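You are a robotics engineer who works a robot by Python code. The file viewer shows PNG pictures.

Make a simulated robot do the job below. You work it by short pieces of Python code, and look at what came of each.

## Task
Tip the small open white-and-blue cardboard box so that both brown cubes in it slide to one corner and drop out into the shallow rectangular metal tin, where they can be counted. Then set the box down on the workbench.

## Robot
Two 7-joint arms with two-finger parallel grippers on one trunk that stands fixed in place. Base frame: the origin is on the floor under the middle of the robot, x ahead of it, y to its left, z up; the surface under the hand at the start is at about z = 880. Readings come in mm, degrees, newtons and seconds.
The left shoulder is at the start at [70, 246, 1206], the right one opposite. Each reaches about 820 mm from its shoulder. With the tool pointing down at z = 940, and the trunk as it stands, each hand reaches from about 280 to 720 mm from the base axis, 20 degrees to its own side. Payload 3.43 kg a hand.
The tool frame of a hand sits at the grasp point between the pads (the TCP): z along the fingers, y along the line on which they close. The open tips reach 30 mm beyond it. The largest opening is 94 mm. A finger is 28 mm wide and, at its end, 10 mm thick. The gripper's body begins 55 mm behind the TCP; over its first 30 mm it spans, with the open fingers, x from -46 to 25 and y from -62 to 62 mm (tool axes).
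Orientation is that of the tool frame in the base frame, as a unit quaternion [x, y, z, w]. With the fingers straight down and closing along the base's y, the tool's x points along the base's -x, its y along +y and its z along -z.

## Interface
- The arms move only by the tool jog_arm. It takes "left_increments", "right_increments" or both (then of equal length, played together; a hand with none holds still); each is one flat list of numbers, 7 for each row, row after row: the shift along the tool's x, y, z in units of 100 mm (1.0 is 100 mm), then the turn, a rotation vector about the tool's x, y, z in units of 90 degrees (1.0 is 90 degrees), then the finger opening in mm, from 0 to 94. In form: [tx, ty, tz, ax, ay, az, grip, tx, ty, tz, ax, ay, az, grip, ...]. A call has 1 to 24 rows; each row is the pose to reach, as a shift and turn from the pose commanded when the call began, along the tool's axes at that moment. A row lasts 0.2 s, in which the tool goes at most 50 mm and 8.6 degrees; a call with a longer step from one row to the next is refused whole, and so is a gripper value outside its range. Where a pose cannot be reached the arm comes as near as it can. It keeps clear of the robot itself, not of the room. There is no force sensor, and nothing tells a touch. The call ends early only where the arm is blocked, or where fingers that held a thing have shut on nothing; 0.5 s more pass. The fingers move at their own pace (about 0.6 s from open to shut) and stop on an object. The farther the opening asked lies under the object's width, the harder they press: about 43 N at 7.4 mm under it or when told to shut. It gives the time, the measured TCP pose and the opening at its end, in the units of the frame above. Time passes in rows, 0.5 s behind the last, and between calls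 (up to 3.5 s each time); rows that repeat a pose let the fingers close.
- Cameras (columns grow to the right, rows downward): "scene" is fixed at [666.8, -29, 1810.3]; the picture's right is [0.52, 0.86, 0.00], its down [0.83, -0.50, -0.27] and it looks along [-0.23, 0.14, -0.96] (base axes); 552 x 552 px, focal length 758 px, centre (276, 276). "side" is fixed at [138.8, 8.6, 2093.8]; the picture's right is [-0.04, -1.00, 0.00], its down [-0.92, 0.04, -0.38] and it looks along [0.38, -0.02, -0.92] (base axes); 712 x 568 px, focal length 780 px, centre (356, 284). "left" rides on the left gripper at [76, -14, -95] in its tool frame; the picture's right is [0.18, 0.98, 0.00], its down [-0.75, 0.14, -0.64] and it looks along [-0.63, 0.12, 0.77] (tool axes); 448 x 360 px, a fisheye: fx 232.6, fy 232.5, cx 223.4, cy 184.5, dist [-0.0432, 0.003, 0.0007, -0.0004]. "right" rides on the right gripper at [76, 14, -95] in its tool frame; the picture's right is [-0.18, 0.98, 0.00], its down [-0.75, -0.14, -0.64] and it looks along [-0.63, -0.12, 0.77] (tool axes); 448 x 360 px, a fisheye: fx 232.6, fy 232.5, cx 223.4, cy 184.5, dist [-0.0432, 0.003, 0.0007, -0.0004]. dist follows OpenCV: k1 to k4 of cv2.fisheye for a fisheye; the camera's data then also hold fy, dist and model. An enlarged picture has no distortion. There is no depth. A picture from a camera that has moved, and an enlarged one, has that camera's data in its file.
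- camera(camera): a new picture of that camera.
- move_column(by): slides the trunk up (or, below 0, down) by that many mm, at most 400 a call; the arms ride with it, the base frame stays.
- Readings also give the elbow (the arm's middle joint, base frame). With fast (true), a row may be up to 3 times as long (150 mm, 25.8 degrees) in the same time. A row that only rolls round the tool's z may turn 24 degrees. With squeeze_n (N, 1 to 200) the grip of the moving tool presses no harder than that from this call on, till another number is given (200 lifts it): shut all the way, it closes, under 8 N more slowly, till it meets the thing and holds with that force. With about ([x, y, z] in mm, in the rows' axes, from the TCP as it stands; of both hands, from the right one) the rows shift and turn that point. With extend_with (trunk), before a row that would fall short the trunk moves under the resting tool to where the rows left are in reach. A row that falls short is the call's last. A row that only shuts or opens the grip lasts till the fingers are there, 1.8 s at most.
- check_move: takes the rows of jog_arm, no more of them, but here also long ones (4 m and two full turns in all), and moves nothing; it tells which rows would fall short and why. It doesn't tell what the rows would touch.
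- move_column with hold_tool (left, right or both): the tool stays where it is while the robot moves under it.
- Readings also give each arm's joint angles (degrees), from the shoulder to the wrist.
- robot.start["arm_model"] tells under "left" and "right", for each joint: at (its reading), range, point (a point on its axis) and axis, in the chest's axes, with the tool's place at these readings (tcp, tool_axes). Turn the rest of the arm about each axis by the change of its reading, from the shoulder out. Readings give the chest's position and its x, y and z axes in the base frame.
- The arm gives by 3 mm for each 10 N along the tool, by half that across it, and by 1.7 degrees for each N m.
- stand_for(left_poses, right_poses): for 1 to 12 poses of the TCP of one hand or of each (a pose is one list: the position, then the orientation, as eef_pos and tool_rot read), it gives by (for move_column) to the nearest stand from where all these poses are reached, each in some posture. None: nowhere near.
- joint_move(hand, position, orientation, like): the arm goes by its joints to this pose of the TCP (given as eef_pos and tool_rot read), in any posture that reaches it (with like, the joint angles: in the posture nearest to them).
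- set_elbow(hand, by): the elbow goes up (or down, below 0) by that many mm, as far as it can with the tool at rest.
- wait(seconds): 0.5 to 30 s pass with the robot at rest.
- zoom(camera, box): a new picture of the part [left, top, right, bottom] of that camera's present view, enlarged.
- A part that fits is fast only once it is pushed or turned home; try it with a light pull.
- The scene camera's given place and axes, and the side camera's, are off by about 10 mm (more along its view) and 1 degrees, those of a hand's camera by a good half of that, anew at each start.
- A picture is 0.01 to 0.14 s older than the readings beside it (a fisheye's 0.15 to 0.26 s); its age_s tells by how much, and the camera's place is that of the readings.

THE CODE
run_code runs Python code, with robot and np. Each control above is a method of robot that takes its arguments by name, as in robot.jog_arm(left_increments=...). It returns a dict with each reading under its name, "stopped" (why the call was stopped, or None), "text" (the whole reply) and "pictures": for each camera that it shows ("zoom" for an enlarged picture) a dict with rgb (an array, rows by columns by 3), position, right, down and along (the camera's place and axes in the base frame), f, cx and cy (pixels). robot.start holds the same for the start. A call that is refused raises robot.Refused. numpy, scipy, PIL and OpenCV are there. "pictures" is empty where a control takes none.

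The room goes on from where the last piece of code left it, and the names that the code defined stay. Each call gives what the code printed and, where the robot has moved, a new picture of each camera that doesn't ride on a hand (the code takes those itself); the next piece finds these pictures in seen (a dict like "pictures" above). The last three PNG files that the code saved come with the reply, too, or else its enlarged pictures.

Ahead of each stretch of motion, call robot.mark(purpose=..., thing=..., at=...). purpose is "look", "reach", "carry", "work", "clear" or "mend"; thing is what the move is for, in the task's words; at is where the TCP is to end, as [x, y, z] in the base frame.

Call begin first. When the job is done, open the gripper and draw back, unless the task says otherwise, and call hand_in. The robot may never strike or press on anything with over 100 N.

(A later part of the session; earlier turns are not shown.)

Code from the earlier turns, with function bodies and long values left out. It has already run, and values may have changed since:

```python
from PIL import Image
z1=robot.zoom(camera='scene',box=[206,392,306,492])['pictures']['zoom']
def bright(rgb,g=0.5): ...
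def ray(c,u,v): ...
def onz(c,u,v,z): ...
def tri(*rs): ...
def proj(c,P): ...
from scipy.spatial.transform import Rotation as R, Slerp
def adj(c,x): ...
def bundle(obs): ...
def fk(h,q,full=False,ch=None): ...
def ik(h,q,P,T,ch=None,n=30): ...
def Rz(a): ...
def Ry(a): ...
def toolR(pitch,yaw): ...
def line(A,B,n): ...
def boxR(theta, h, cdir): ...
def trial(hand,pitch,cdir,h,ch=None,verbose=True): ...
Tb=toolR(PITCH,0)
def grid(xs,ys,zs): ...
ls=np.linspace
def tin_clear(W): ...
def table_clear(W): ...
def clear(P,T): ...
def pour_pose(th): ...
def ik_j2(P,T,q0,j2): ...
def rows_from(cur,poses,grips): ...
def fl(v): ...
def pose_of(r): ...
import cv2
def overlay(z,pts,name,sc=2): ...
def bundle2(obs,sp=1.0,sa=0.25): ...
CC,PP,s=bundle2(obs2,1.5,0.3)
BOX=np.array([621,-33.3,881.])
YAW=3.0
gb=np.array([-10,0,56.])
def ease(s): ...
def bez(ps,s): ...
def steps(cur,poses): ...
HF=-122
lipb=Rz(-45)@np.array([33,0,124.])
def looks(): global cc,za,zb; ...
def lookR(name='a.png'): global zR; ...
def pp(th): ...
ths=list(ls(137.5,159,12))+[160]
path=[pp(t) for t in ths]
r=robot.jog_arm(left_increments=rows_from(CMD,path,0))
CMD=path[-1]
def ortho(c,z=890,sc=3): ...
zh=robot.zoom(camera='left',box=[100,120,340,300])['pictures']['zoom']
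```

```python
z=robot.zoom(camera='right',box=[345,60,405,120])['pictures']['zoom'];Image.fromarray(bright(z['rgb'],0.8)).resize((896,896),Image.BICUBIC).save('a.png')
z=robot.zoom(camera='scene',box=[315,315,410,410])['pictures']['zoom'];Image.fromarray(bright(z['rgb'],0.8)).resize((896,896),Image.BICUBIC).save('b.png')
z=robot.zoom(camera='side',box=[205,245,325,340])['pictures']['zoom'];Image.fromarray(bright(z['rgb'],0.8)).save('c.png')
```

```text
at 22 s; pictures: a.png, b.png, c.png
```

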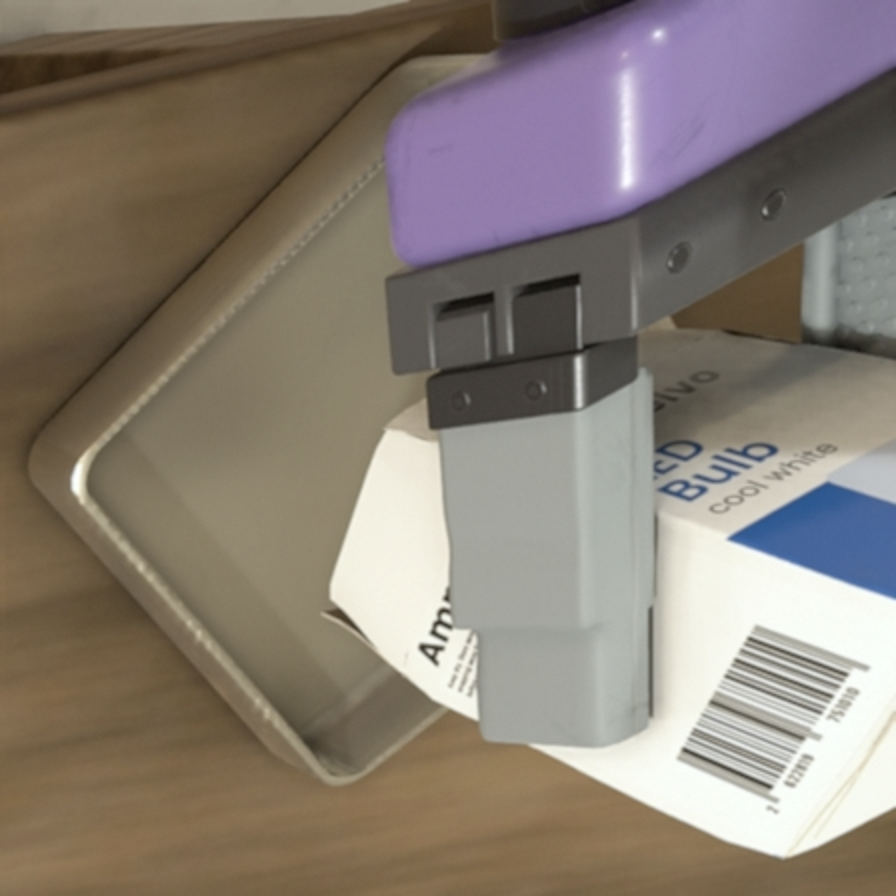

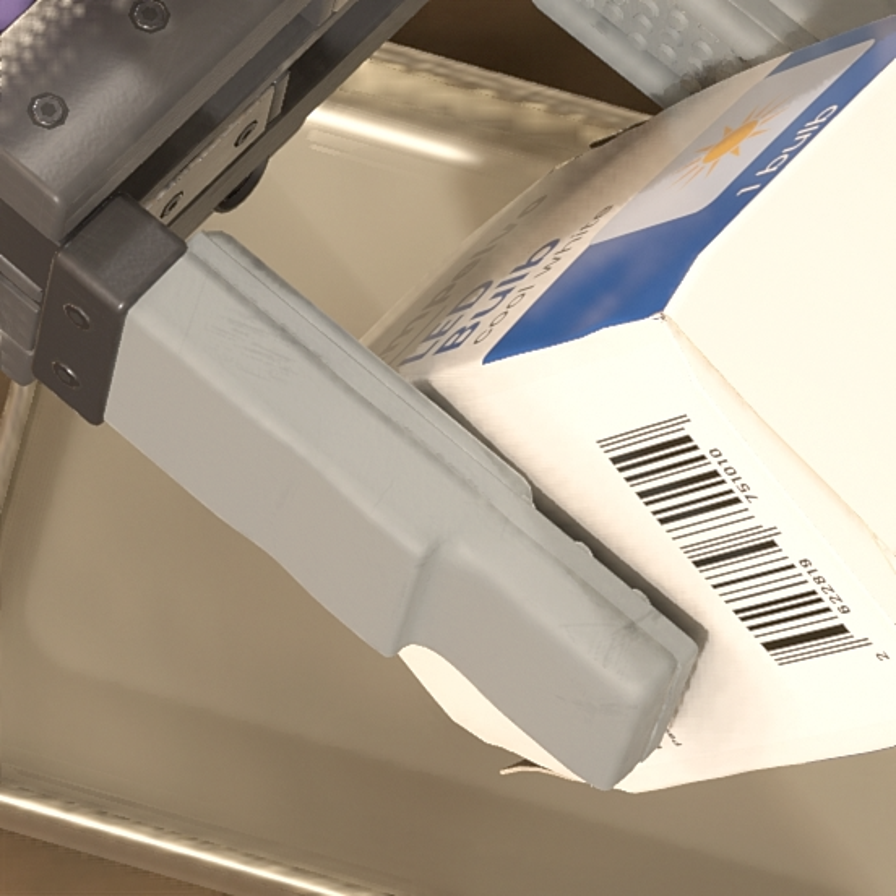

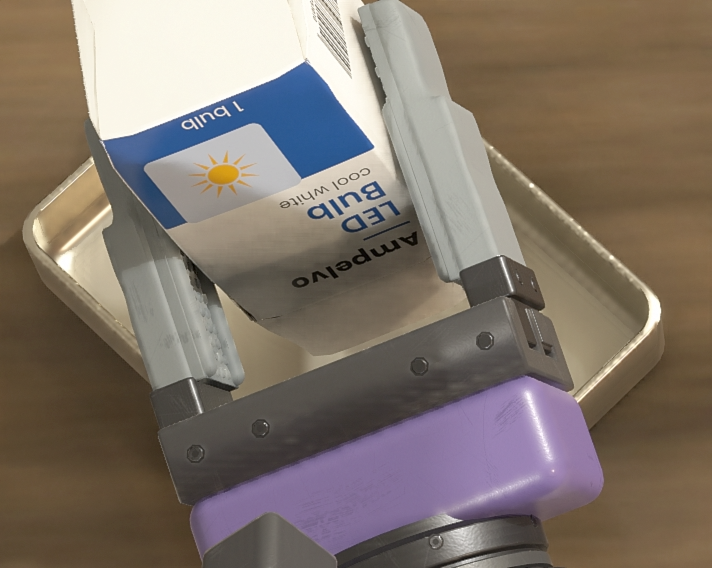

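```python
P160=CMD
def pp2(th,dz=16,dd=6):
    s_=(th-160)/18
    B=boxR(th,HF,-45)
    L=P160[0]+P160[1]@Tb.T@(lipb-gb)+s_*np.r_[-dd*Rz(HF)[:2,0],dz]
    return L+B@(gb-lipb),B@Tb
q=np.array(r['left_joint angles'])
for th in (160,166,172,178):
    P,T=pp2(th);q,e=ik('left',q,P,T);print(th,P.round(),(P+T@Tb.T@(lipb-gb)).round(),clear(P,T),q.round(),(P-190*T[:,2]).round())
```

```text
160 [611. 143. 999.] [625. 151. 921.] [17. 44. 20. 34.] [  92.   19.   46.   96. -143. -125.   10.] [433.  87. 965.]
166 [ 608.  138. 1002.] [626. 153. 927.] [14. 38. 22. 41.] [  91.   17.   46.   94. -144. -130.   10.] [432.  85. 954.]
172 [ 605.  133. 1005.] [627. 155. 932.] [10. 33. 24. 47.] [  90.   16.   44.   92. -145. -134.    9.] [432.  85. 942.]
178 [ 602.  128. 1007.] [628. 156. 937.] [ 7. 26. 26. 54.] [  89.   15.   43.   90. -146. -137.    8.] [433.  87. 931.]
at 22 s; pictures: none, as the robot has not moved
```

```python
ths=[161,163,165.5,168,170.5,173,175,176]
path=[pp2(t,dz=21) for t in ths]
print(len(path),np.max(steps(CMD,path),0),np.min([clear(*p) for p in path],0))
rows=rows_from(CMD,path,0)
ck=robot.check_move(left_increments=rows)['text'];print(ck)
if 'every row is in reach' in ck:
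    robot.mark(purpose='work',thing='tip the cardboard box so both brown cubes drop into the metal tin',at=fl(path[-1][0].round()))
    r=robot.jog_arm(left_increments=rows);print(r['text']);CMD=path[-1]
    print(CMD[0],R.from_matrix(CMD[1]).as_quat())
    looks()
    zR=robot.zoom(camera='right',box=[345,55,415,125])['pictures']['zoom'];Image.fromarray(bright(zR['rgb'],0.8)).resize((896,896),Image.BICUBIC).save('a.png')
```

```text
8 [3.2 2.5] [10. 32. 21. 36.]
every row is in reach
time_s: 23.9
left_eef_pos: [602.6, 129.7, 1009.6]
left_tool_rot: [0.552, 0.084, 0.826, -0.081]
left_opening: 65.6
left_joint angles: [91.0, 14.5, 41.8, 92.2, -143.0, -137.2, 10.4]
left_elbow: [356.6, 298.6, 1184.9]
right_eef_pos: [553.4, -194.5, 1242.4]
right_tool_rot: [0.0, 1.0, 0.0, 0.0]
right_opening: 94.0
right_joint angles: [147.4, 17.7, 33.3, 73.1, 116.5, 104.4, 171.6]
right_elbow: [241.9, -320.0, 1426.1]
left joints allow a turn about the tool's z of: [210.0, -170.0]
trunk travel left (down, up): [-786.0, 54.0]
chest position: [0.1, -0.5, 1204.5]
chest axes: [[1.0, 0.0, -0.0002], [0.0, 1.0, 0.0], [0.0002, 0.0, 1.0]]
[ 603.15  129.58 1010.76] [ 0.55  0.08  0.83 -0.08]
at 24 s; pictures: scene, side, b.png, c.png, a.png
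```

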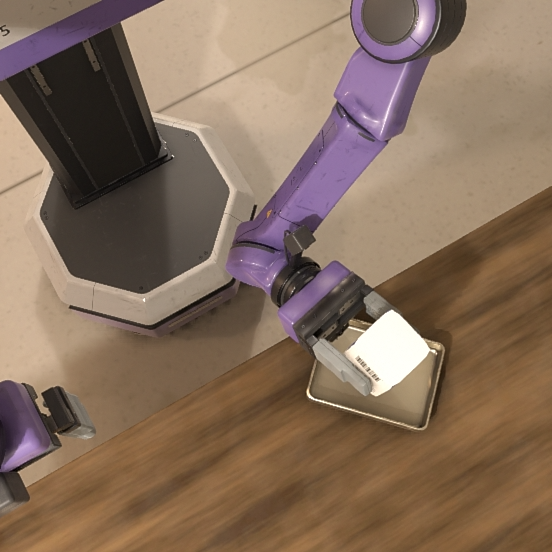

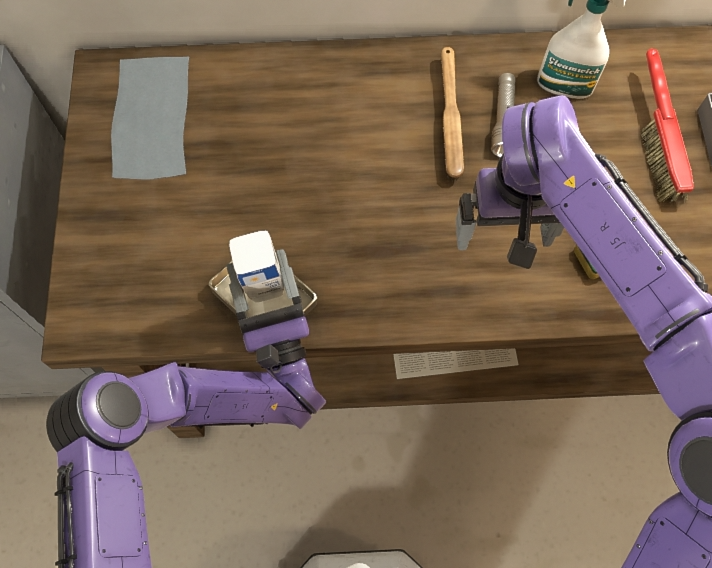

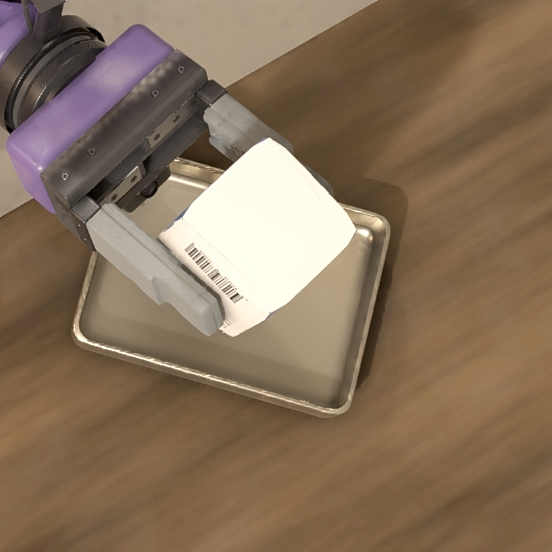

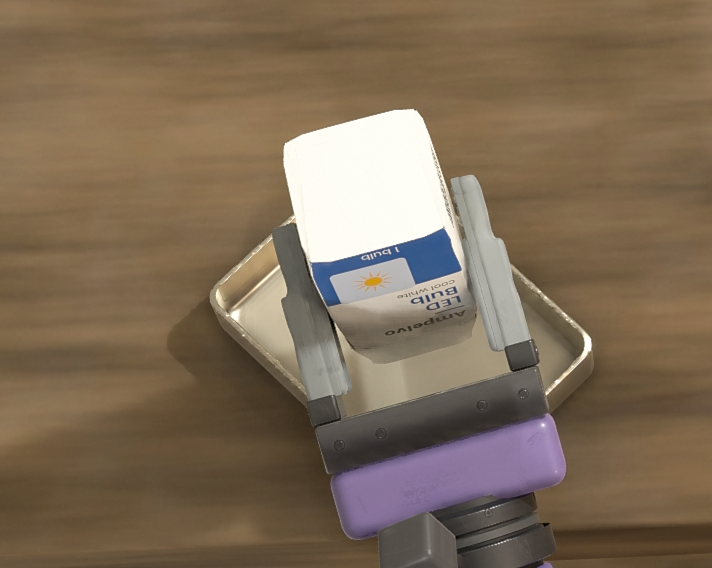

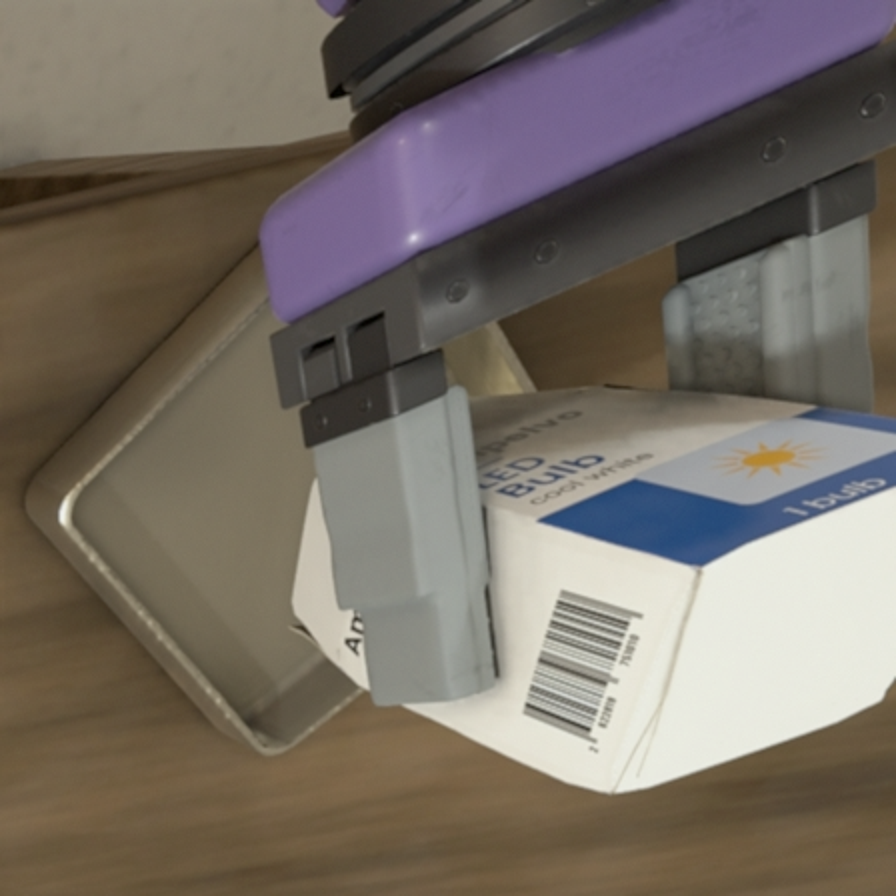

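```python
Image.fromarray(np.hstack([ortho(adj(za,CC['scene'])),ortho(adj(zb,CC['side'])),ortho(adj(zR,CC['right']))])).save('a.png')
```

```text
at 24 s; pictures: a.png
```

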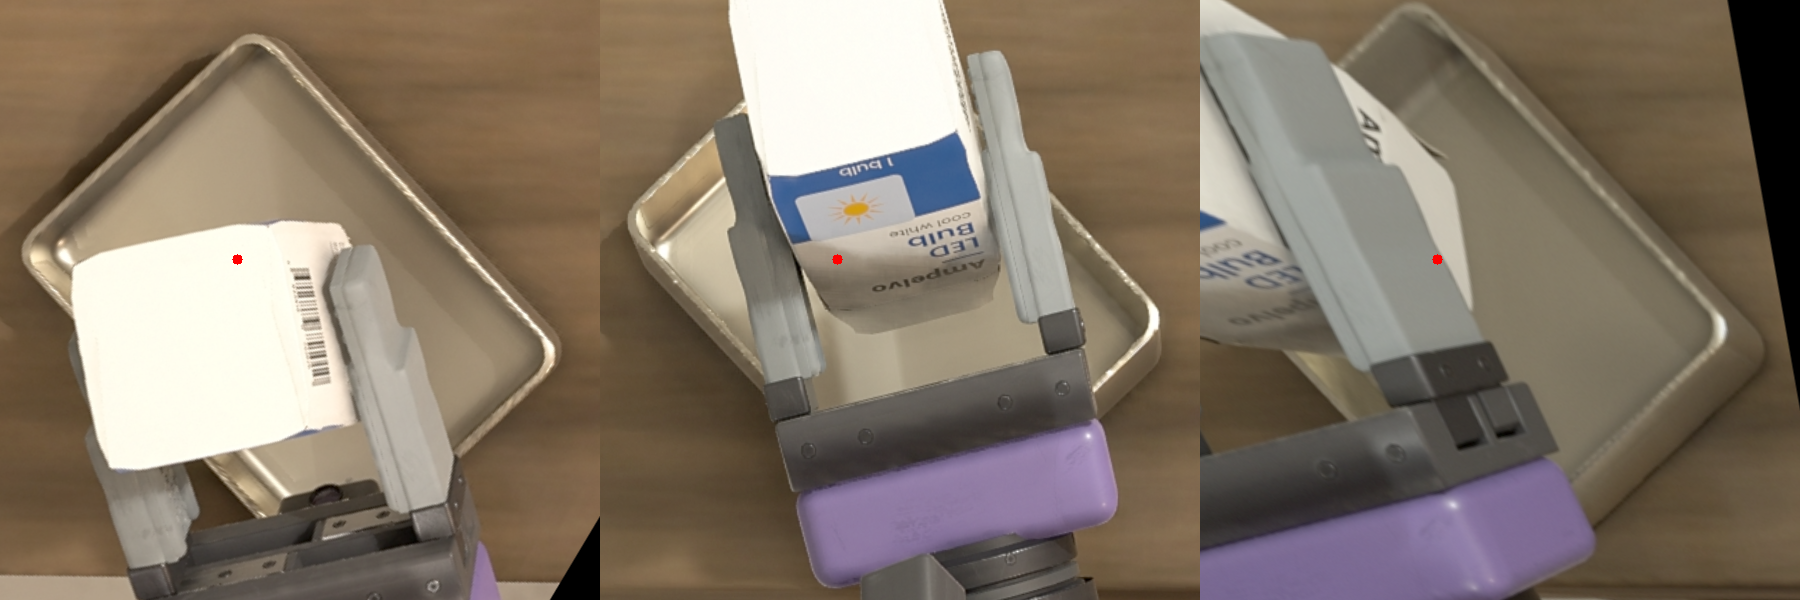

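```python
D=np.array([22,2,10.])
path=[(CMD[0]+D*ease(s_),CMD[1]) for s_ in (1/3,2/3,1)]
print(np.min([clear(*p) for p in path],0))
robot.mark(purpose='look',thing='brown cubes in the metal tin',at=fl(path[-1][0].round()))
r=robot.jog_arm(left_increments=rows_from(CMD,path,0));print(r['text']);CMD=path[-1]
looks()
zR=robot.zoom(camera='right',box=[345,55,415,125])['pictures']['zoom'];Image.fromarray(bright(zR['rgb'],0.8)).resize((896,896),Image.BICUBIC).save('a.png')
```

```text
[ 9. 33. 32. 59.]
time_s: 25.1
left_eef_pos: [625.0, 131.6, 1021.3]
left_tool_rot: [0.551, 0.083, 0.826, -0.08]
left_opening: 65.6
left_joint angles: [93.7, 12.4, 39.7, 89.0, -143.2, -131.3, 8.8]
left_elbow: [357.6, 288.4, 1198.8]
right_eef_pos: [553.4, -194.5, 1242.5]
right_tool_rot: [0.0, 1.0, 0.0, 0.0]
right_opening: 94.0
right_joint angles: [147.4, 17.7, 33.3, 73.1, 116.5, 104.4, 171.6]
right_elbow: [241.9, -320.0, 1426.1]
left joints allow a turn about the tool's z of: [200.0, -180.0]
trunk travel left (down, up): [-786.0, 54.0]
chest position: [0.1, -0.5, 1204.5]
chest axes: [[1.0, 0.0, -0.0002], [0.0, 1.0, 0.0], [0.0002, 0.0, 1.0]]
at 25 s; pictures: scene, side, b.png, c.png, a.png
```

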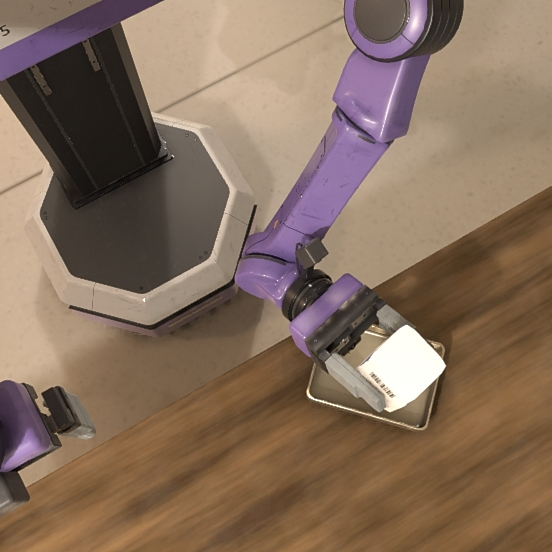

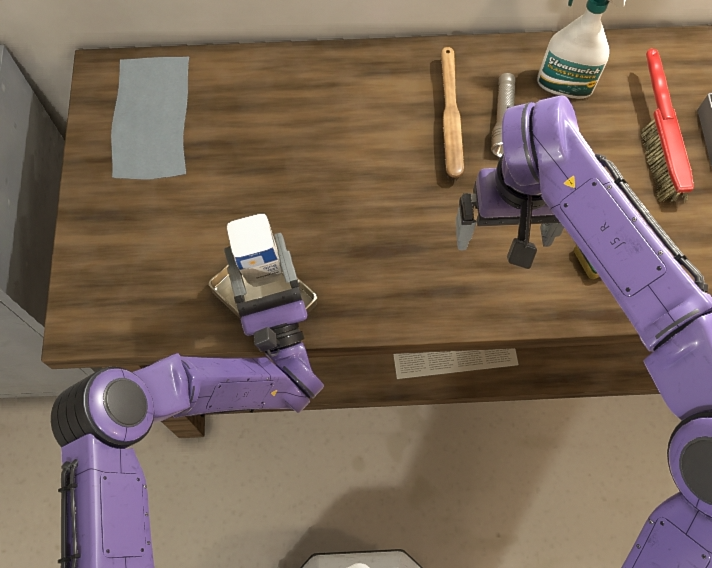

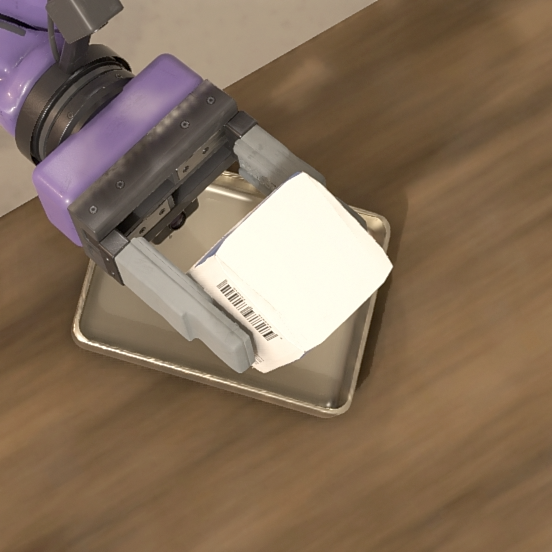

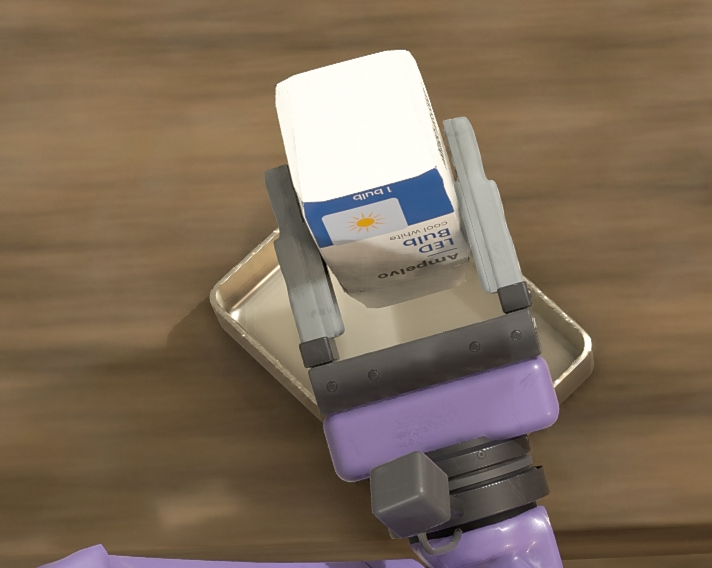

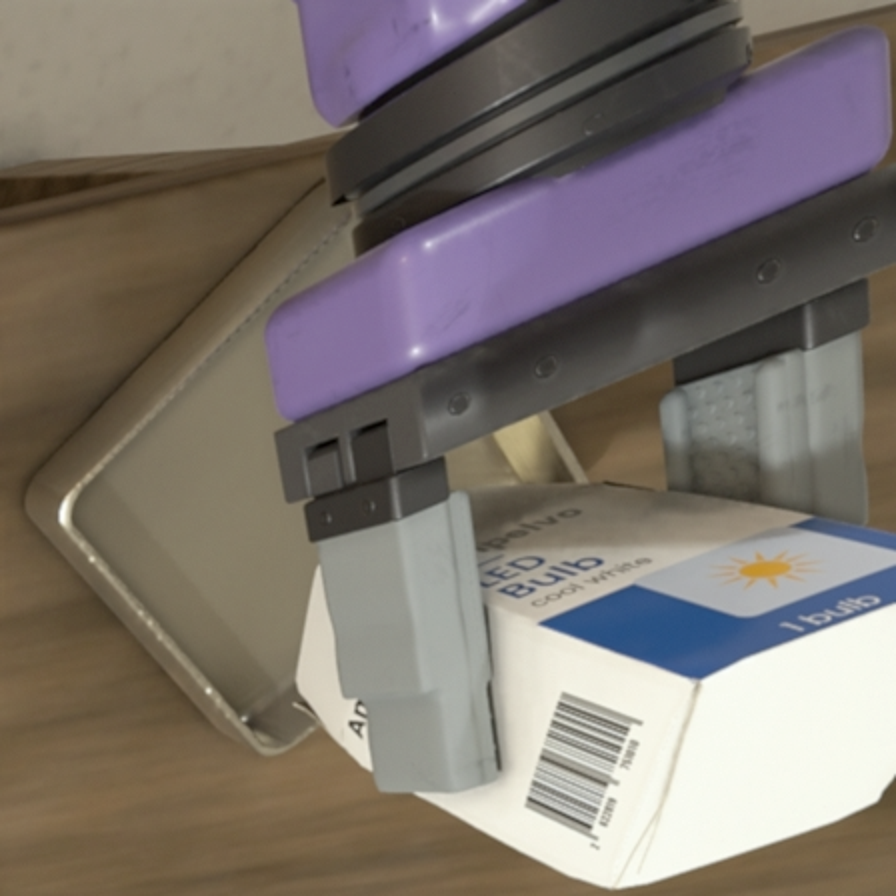

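```python
def pp0(th):
    P,T=pour_pose(th);return P+np.array([-5,1,1.]),T
off=CMD[0]-pp0(176)[0];print(off)
path=[]
for s_ in ls(0,1,16)[1:]:
    th=176+(95-176)*ease(s_)
    P,T=pp0(th);w=np.clip((th-120)/56,0,1)
    path.append((P+off*w+np.array([0,0,4])*(1-w),T))
print(np.max(steps(CMD,path),0),np.min([clear(*p) for p in path],0))
robot.mark(purpose='mend',thing='brown cubes caught in the cardboard box',at=fl(path[-1][0].round()))
r=robot.jog_arm(left_increments=rows_from(CMD,path,0));print(r['text']);CMD=path[-1]
looks()
zR=robot.zoom(camera='right',box=[350,70,410,130])['pictures']['zoom'];Image.fromarray(bright(zR['rgb'],0.7)).resize((896,896),Image.BICUBIC).save('a.png')
```

```text
[27.34 10.54 26.64]
[11.3  8.1] [11. 35. 15. 28.]
time_s: 28.5
left_eef_pos: [657.2, 222.0, 983.3]
left_tool_rot: [0.739, 0.504, 0.397, 0.206]
left_opening: 65.6
left_joint angles: [109.4, 38.6, 47.3, 98.9, -129.8, -55.6, -1.9]
left_elbow: [301.8, 409.4, 1269.8]
right_eef_pos: [553.6, -194.6, 1242.4]
right_tool_rot: [0.0, 1.0, 0.001, 0.0]
right_opening: 94.0
right_joint angles: [147.4, 17.8, 33.3, 73.3, 116.5, 104.2, 171.7]
right_elbow: [243.6, -321.6, 1432.3]
left joints allow a turn about the tool's z of: [250.0, -220.0]
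trunk travel left (down, up): [-786.0, 54.0]
chest position: [0.4, 0.4, 1205.7]
chest axes: [[1.0, 0.0, -0.0003], [0.0, 1.0, 0.0], [0.0003, 0.0, 1.0]]
at 28 s; pictures: scene, side, b.png, c.png, a.png
```

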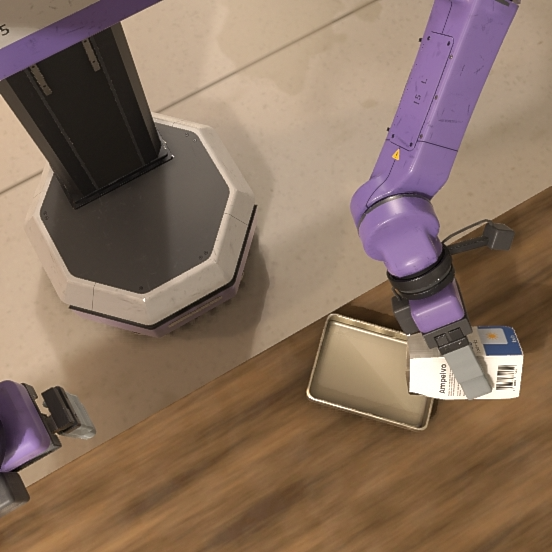

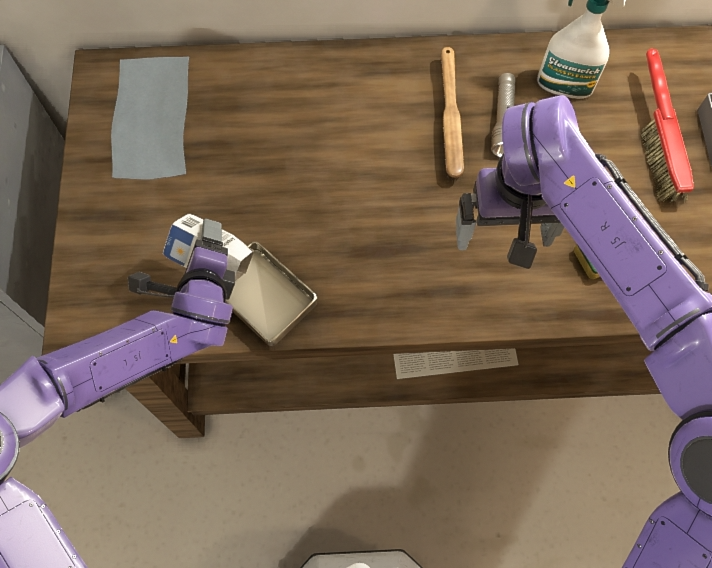

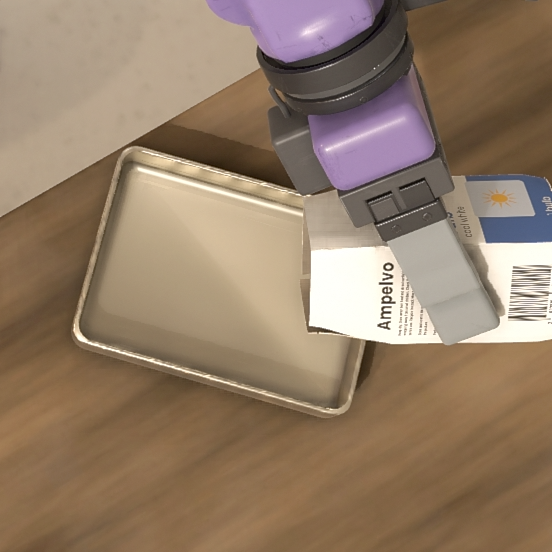

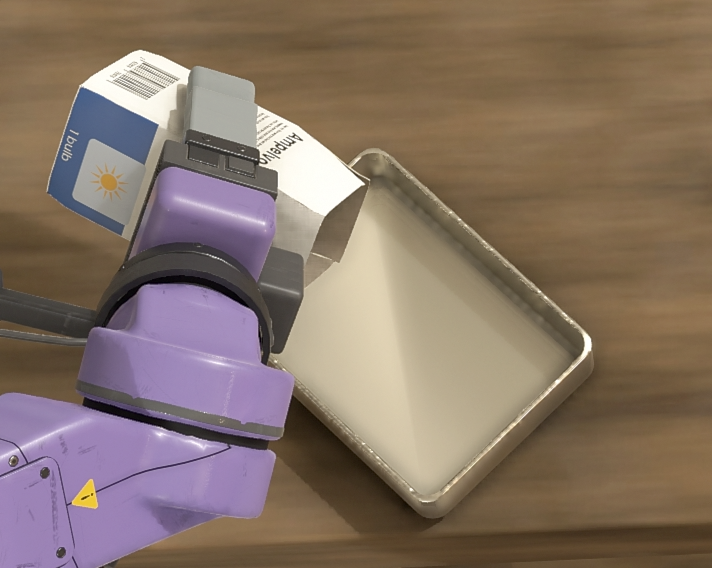

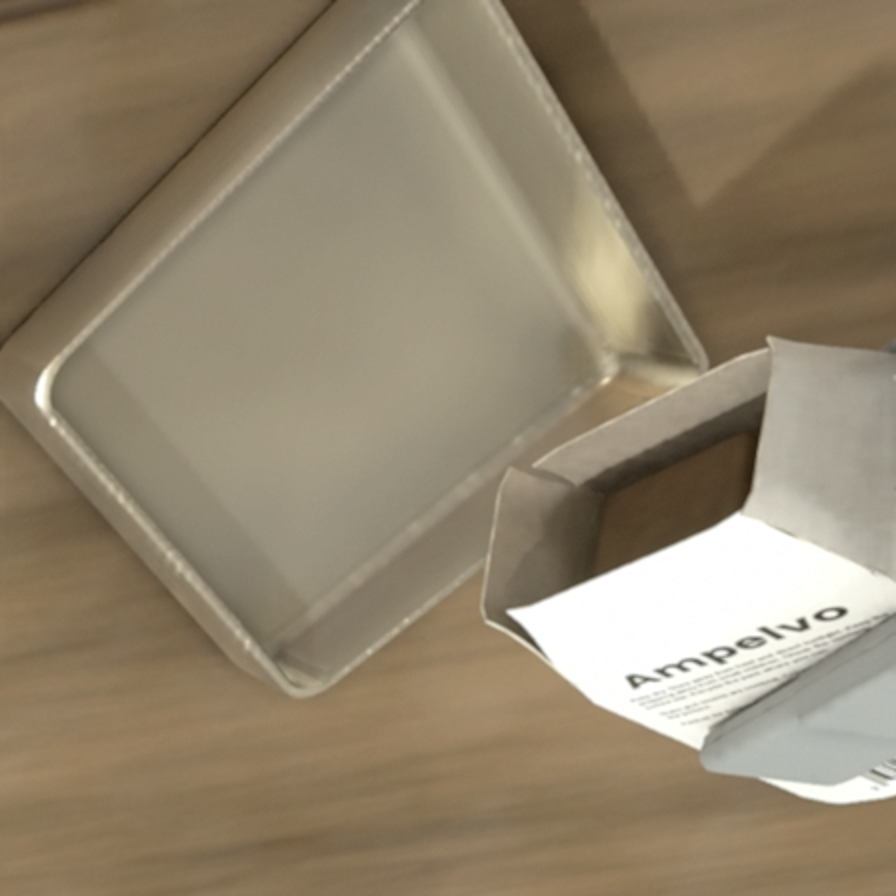

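```python
zR2=robot.zoom(camera='right',box=[380,87,412,119])['pictures']['zoom'];Image.fromarray(bright(zR2['rgb'],0.5)).resize((896,896),Image.BICUBIC).save('a.png')
zS2=robot.zoom(camera='side',box=[220,238,270,288])['pictures']['zoom'];Image.fromarray(bright(zS2['rgb'],0.6)).save('b.png')
print({k:(v if k!='rgb' else v.shape) for k,v in zR2.items()})
```

```text
{'position': array([ 477.9, -178.5, 1337.2]), 'right': array([0.18, 0.98, 0.  ]), 'down': array([ 0.75, -0.14,  0.64]), 'along': array([ 0.63, -0.12, -0.77]), 'f': 1179.1, 'cx': -1007.5, 'cy': 810.6, 'age_s': 0.191, 'rgb': (448, 448, 3)}
at 28 s; pictures: a.png, b.png
```

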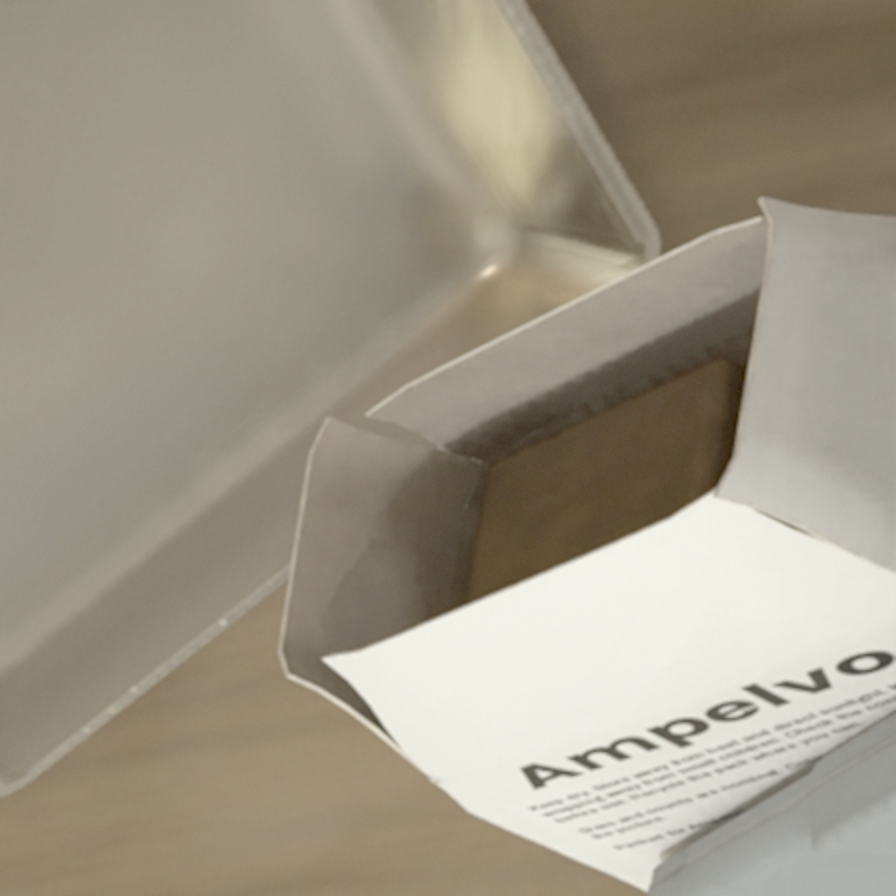

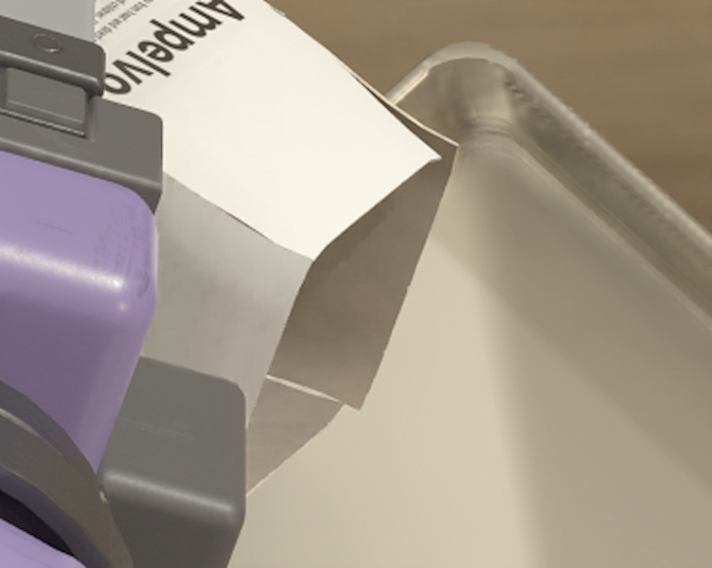

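```python
cur=pose_of(r)
def to_box(rayw,cur):
    B=cur[1]@Tb.T;p,d=rayw
    return B.T@(p-cur[0])+gb,B.T@d
def atz(rb,z):return rb[0]+rb[1]*(z-rb[0][2])/rb[1][2]
c=adj(zR2,CC['right'])
for n,(u,v),zs_ in (('far flap right tip',(328,418),[124]),('far flap left tip',(287,676),[124]),('near flap right tip',(761,198),[124]),('near flap left tip',(717,494),[124]),('right flap far tip',(367,413),[122,124]),('right flap mid',(560,310),[124,126]),('left flap far tip',(323,657),[122,124]),
  ('slit end',(478,462),[90,93,96]),('cube c1',(492,466),[90,93,96]),('cube c2',(722,359),[90,93,96]),('cube e1',(468,600),[93]),('cube e2',(708,490),[93]),('cube back',(745,372),[85,90])):
    rb=to_box(ray(c,u/2,v/2),cur);print(n,[atz(rb,z).round(1) for z in zs_])
print(rb[1])
for k in PP:
    if 'tin' not in k: print(k,(Rz(-YAW)@(PP[k]-BOX)).round(1))
c=adj(z1,CC['scene'])
for n,(u,v) in (('near flap edge',(400,315)),('far flap edge',(700,782)),('left flap edge',(735,395)),('right flap edge',(350,650))):
    print(n,Rz(-YAW)@(onz(c,u/2,v/2,1006)-BOX))
for n,(u,v) in (('near wall',(385,293)),('far wall',(717,812)),('left wall',(785,370)),('right wall',(290,700))):
    print(n,Rz(-YAW)@(onz(c,u/2,v/2,970)-BOX),Rz(-YAW)@(onz(c,u/2,v/2,900)-BOX))
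```

```text
far flap right tip [array([ 29.3, -16.5, 124. ])]
far flap left tip [array([ 28.1,  28.2, 124. ])]
near flap right tip [array([-21.1, -16.7, 124. ])]
near flap left tip [array([-21.6,  27.7, 124. ])]
right flap far tip [array([ 25.3, -15.7, 122. ]), array([ 23.7, -13.7, 124. ])]
right flap mid [array([  0.3, -14.9, 124. ]), array([ -1.3, -13. , 126. ])]
left flap far tip [array([ 25.1,  25.8, 122. ]), array([ 23.5,  27.4, 124. ])]
slit end [array([ 33.9, -26. ,  90. ]), array([ 31.5, -23.2,  93. ]), array([ 29.2, -20.5,  96. ])]
cube c1 [array([ 31.8, -23.9,  90. ]), array([ 29.5, -21.2,  93. ]), array([ 27.1, -18.5,  96. ])]
cube c2 [array([  4.1, -24.2,  90. ]), array([  2. , -21.5,  93. ]), array([ -0.1, -18.8,  96. ])]
cube e1 [array([29.5,  2.1, 93. ])]
cube e2 [array([ 1.1,  0.4, 93. ])]
cube back [array([  4.6, -24.5,  85. ]), array([  1.1, -20. ,  90. ])]
[ 0.46 -0.59 -0.66]
1b [-30.    6.4  10.2]
blob [10.9 -9.3 73.5]
blueL [-28.8  28.2  42.9]
blueR [-29.7 -29.2  43.8]
far flap left [ 26.9  22.7 123.8]
far flap right [ 27.2 -22.3 124.7]
far right sh [ 28.3 -28.6  90.5]
far-left shoulder [27.7 28.2 92.9]
near flap left [-22.2  22.9 123.4]
near flap right [-23. -22. 124.]
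near-left shoulder [-28.1  27.9  92.4]
near-right shoulder [-28.  -27.3  93.8]
streak end [17.3 -3.2 77.1]
sun [-30.3  -7.7  31.3]
near flap edge [-24.01   0.5  125.  ]
far flap edge [ 28.79   0.19 125.  ]
left flap edge [  0.47  23.21 125.  ]
right flap edge [ -0.18 -20.85 125.  ]
near wall [-30.1    0.52  89.  ] [-36.95   0.68  19.  ]
far wall [31.05  0.05 89.  ] [29.19  0.17 19.  ]
left wall [-1.12 29.86 89.  ] [-5.6 32.4 19. ]
right wall [ -1.81 -29.35  89.  ] [ -6.36 -31.62  19.  ]
at 28 s; pictures: none, as the robot has not moved
```

```python
P95=CMD
Pe=pp0(72)[0]+[6,-2,2];Te=boxR(72,-116,-45)@Tb
sl=Slerp([0,1],R.from_matrix([CMD[1],Te]))
path=[(CMD[0]+(Pe-CMD[0])*ease(s_),sl(ease(s_)).as_matrix()) for s_ in ls(0,1,7)[1:]]
print(np.max(steps(CMD,path),0),np.min([clear(*p) for p in path],0))
robot.mark(purpose='mend',thing='brown cubes caught in the cardboard box',at=fl(path[-1][0].round()))
r=robot.jog_arm(left_increments=rows_from(CMD,path,0));print(r['text']);CMD=path[-1]
zR2=robot.zoom(camera='right',box=[383,97,423,137])['pictures']['zoom'];Image.fromarray(bright(zR2['rgb'],0.5)).resize((896,896),Image.BICUBIC).save('a.png')
zS2=robot.zoom(camera='side',box=[210,228,260,278])['pictures']['zoom'];Image.fromarray(bright(zS2['rgb'],0.6)).save('b.png')
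zC2=robot.zoom(camera='scene',box=[390,320,480,410])['pictures']['zoom'];Image.fromarray(bright(zC2['rgb'],0.6)).save('c.png')
```

```text
[4.6 5.6] [20. 48. 18. 39.]
time_s: 30.2
left_eef_pos: [650.3, 238.4, 988.1]
left_tool_rot: [0.709, 0.608, 0.235, 0.271]
left_opening: 65.6
left_joint angles: [113.6, 44.9, 46.5, 96.6, -107.2, -38.3, -17.3]
left_elbow: [279.2, 434.4, 1273.2]
right_eef_pos: [553.6, -194.6, 1242.4]
right_tool_rot: [0.0, 1.0, 0.001, 0.0]
right_opening: 94.0
right_joint angles: [147.4, 17.8, 33.3, 73.3, 116.5, 104.2, 171.7]
right_elbow: [243.6, -321.6, 1432.3]
left joints allow a turn about the tool's z of: [230.0, -200.0]
trunk travel left (down, up): [-786.0, 54.0]
chest position: [0.4, 0.4, 1205.7]
chest axes: [[1.0, 0.0, -0.0003], [0.0, 1.0, 0.0], [0.0003, 0.0, 1.0]]
at 30 s; pictures: scene, side, a.png, b.png, c.png
```

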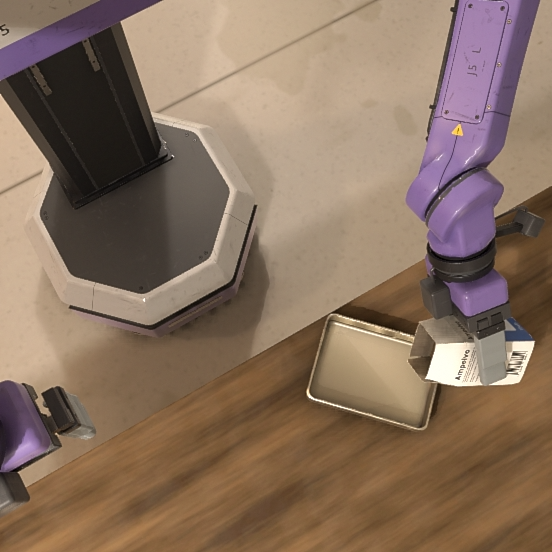

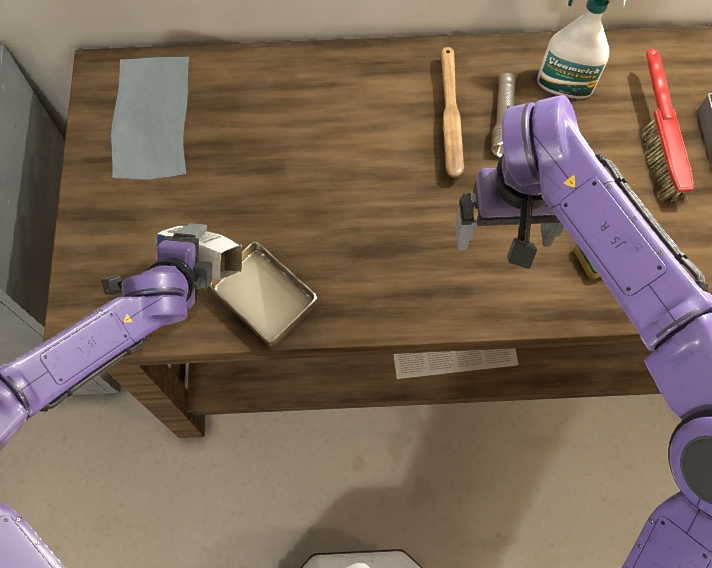

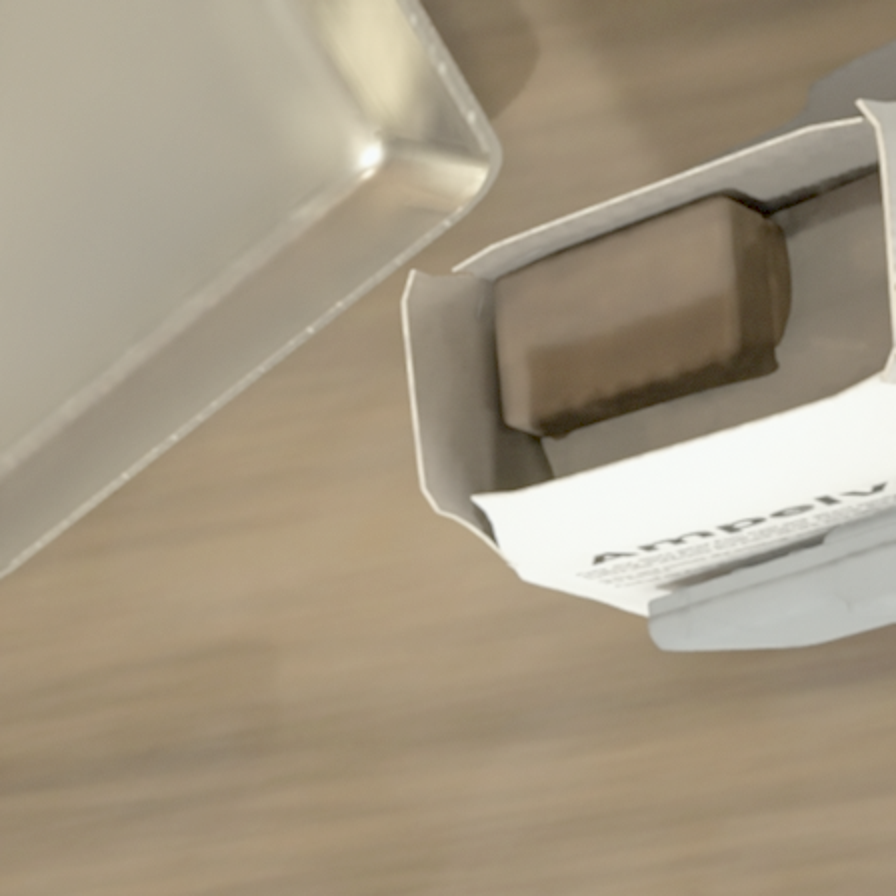

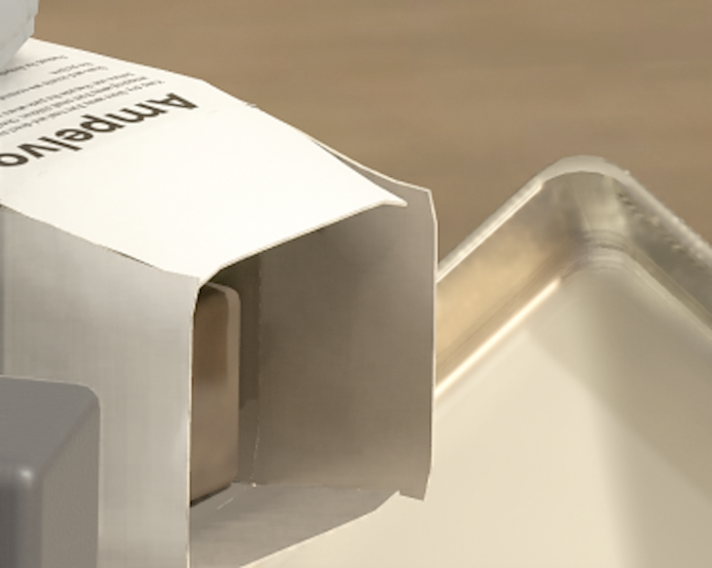

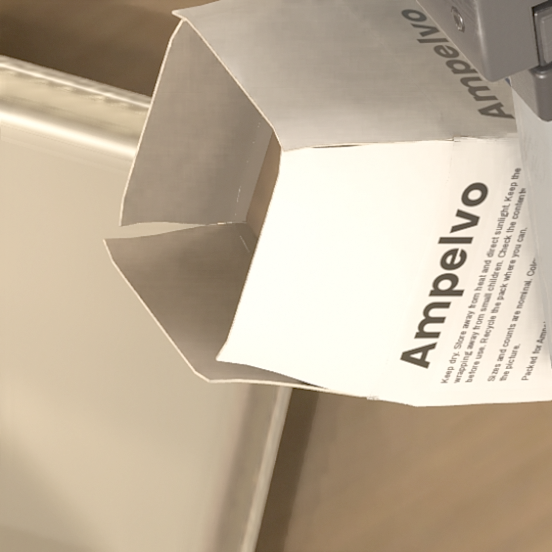

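```python
cur=pose_of(r)
tipsB={k:Rz(-YAW)@(PP[k]-BOX) for k in PP if 'flap' in k}
def calib(c,sc,d):
    offs=[]
    for k,(u,v) in d.items():
        p,dd=to_box(ray(c,u/sc,v/sc),cur);e=tipsB[k]-p;offs.append(e-dd*(e@dd))
    print(np.array(offs));o=np.mean(offs,0)
    def f(u,v):
        p,dd=to_box(ray(c,u/sc,v/sc),cur);return p+o,dd
    return f
fR=calib(adj(zR2,CC['right']),2,{'far flap right':(414,270),'far flap left':(434,510),'near flap right':(858,100),'near flap left':(884,377)})
fS=calib(adj(zS2,CC['side']),1,{'far flap right':(424,498),'far flap left':(430,191),'near flap left':(197,277)})
fC=calib(adj(zC2,CC['scene']),1,{'far flap right':(104,240),'far flap left':(207,380),'near flap right':(173,12),'near flap left':(283,149)})
print('c1',tri(fR(497,279),fS(236,484)),'c4',tri(fR(507,424),fS(238,288)))
print('crease',tri(fS(254,485),fC(246,224)))
for n,uv in (('c1',(497,279)),('c2',(728,196)),('c3',(742,358)),('c4',(507,424)),('lid',(776,368))):print(n,[atz(fR(*uv),z) for z in (78,90,93)])
```

```text
[[-3.69 -2.94 -0.13]
 [-3.6  -2.03 -0.64]
 [-4.19 -1.81 -0.27]
 [-3.07 -1.03 -0.41]]
[[-1.66 -3.98  0.04]
 [-1.48 -3.06 -0.46]
 [-0.71 -2.19  0.22]]
[[-4.01 -3.62  1.08]
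 [-3.59 -2.76 -0.06]
 [-3.97 -3.34  1.16]
 [-3.2  -2.71  0.68]]
c1 (array([ 26.8, -25.9,  93.3]), [0.4, 0.4]) c4 (array([27. ,  2. , 92.7]), [0.1, 0.1])
crease (array([ 29.2, -26.8,  93. ]), [1.4, 1.4])
c1 [array([ 31.61, -31.01,  78.  ]), array([ 27.86, -26.69,  90.  ]), array([ 26.92, -25.61,  93.  ])]
c2 [array([  2.81, -30.96,  78.  ]), array([ -0.27, -26.64,  90.  ]), array([ -1.04, -25.57,  93.  ])]
c3 [array([ 2.59, -1.39, 78.  ]), array([-0.49,  2.23, 90.  ]), array([-1.26,  3.13, 93.  ])]
c4 [array([31.62, -2.56, 78.  ]), array([27.86,  1.09, 90.  ]), array([26.93,  2.  , 93.  ])]
lid [array([-1.1 ,  2.19, 78.  ]), array([-4.09,  5.72, 90.  ]), array([-4.83,  6.61, 93.  ])]
at 30 s; pictures: none, as the robot has not moved
```

```python
import shutil,os,time
print([shutil.which(x) for x in ('gcc','cc','g++','clang')], os.cpu_count())
```

```text
[None, None, None, None] 2
at 30 s; pictures: none, as the robot has not moved
```

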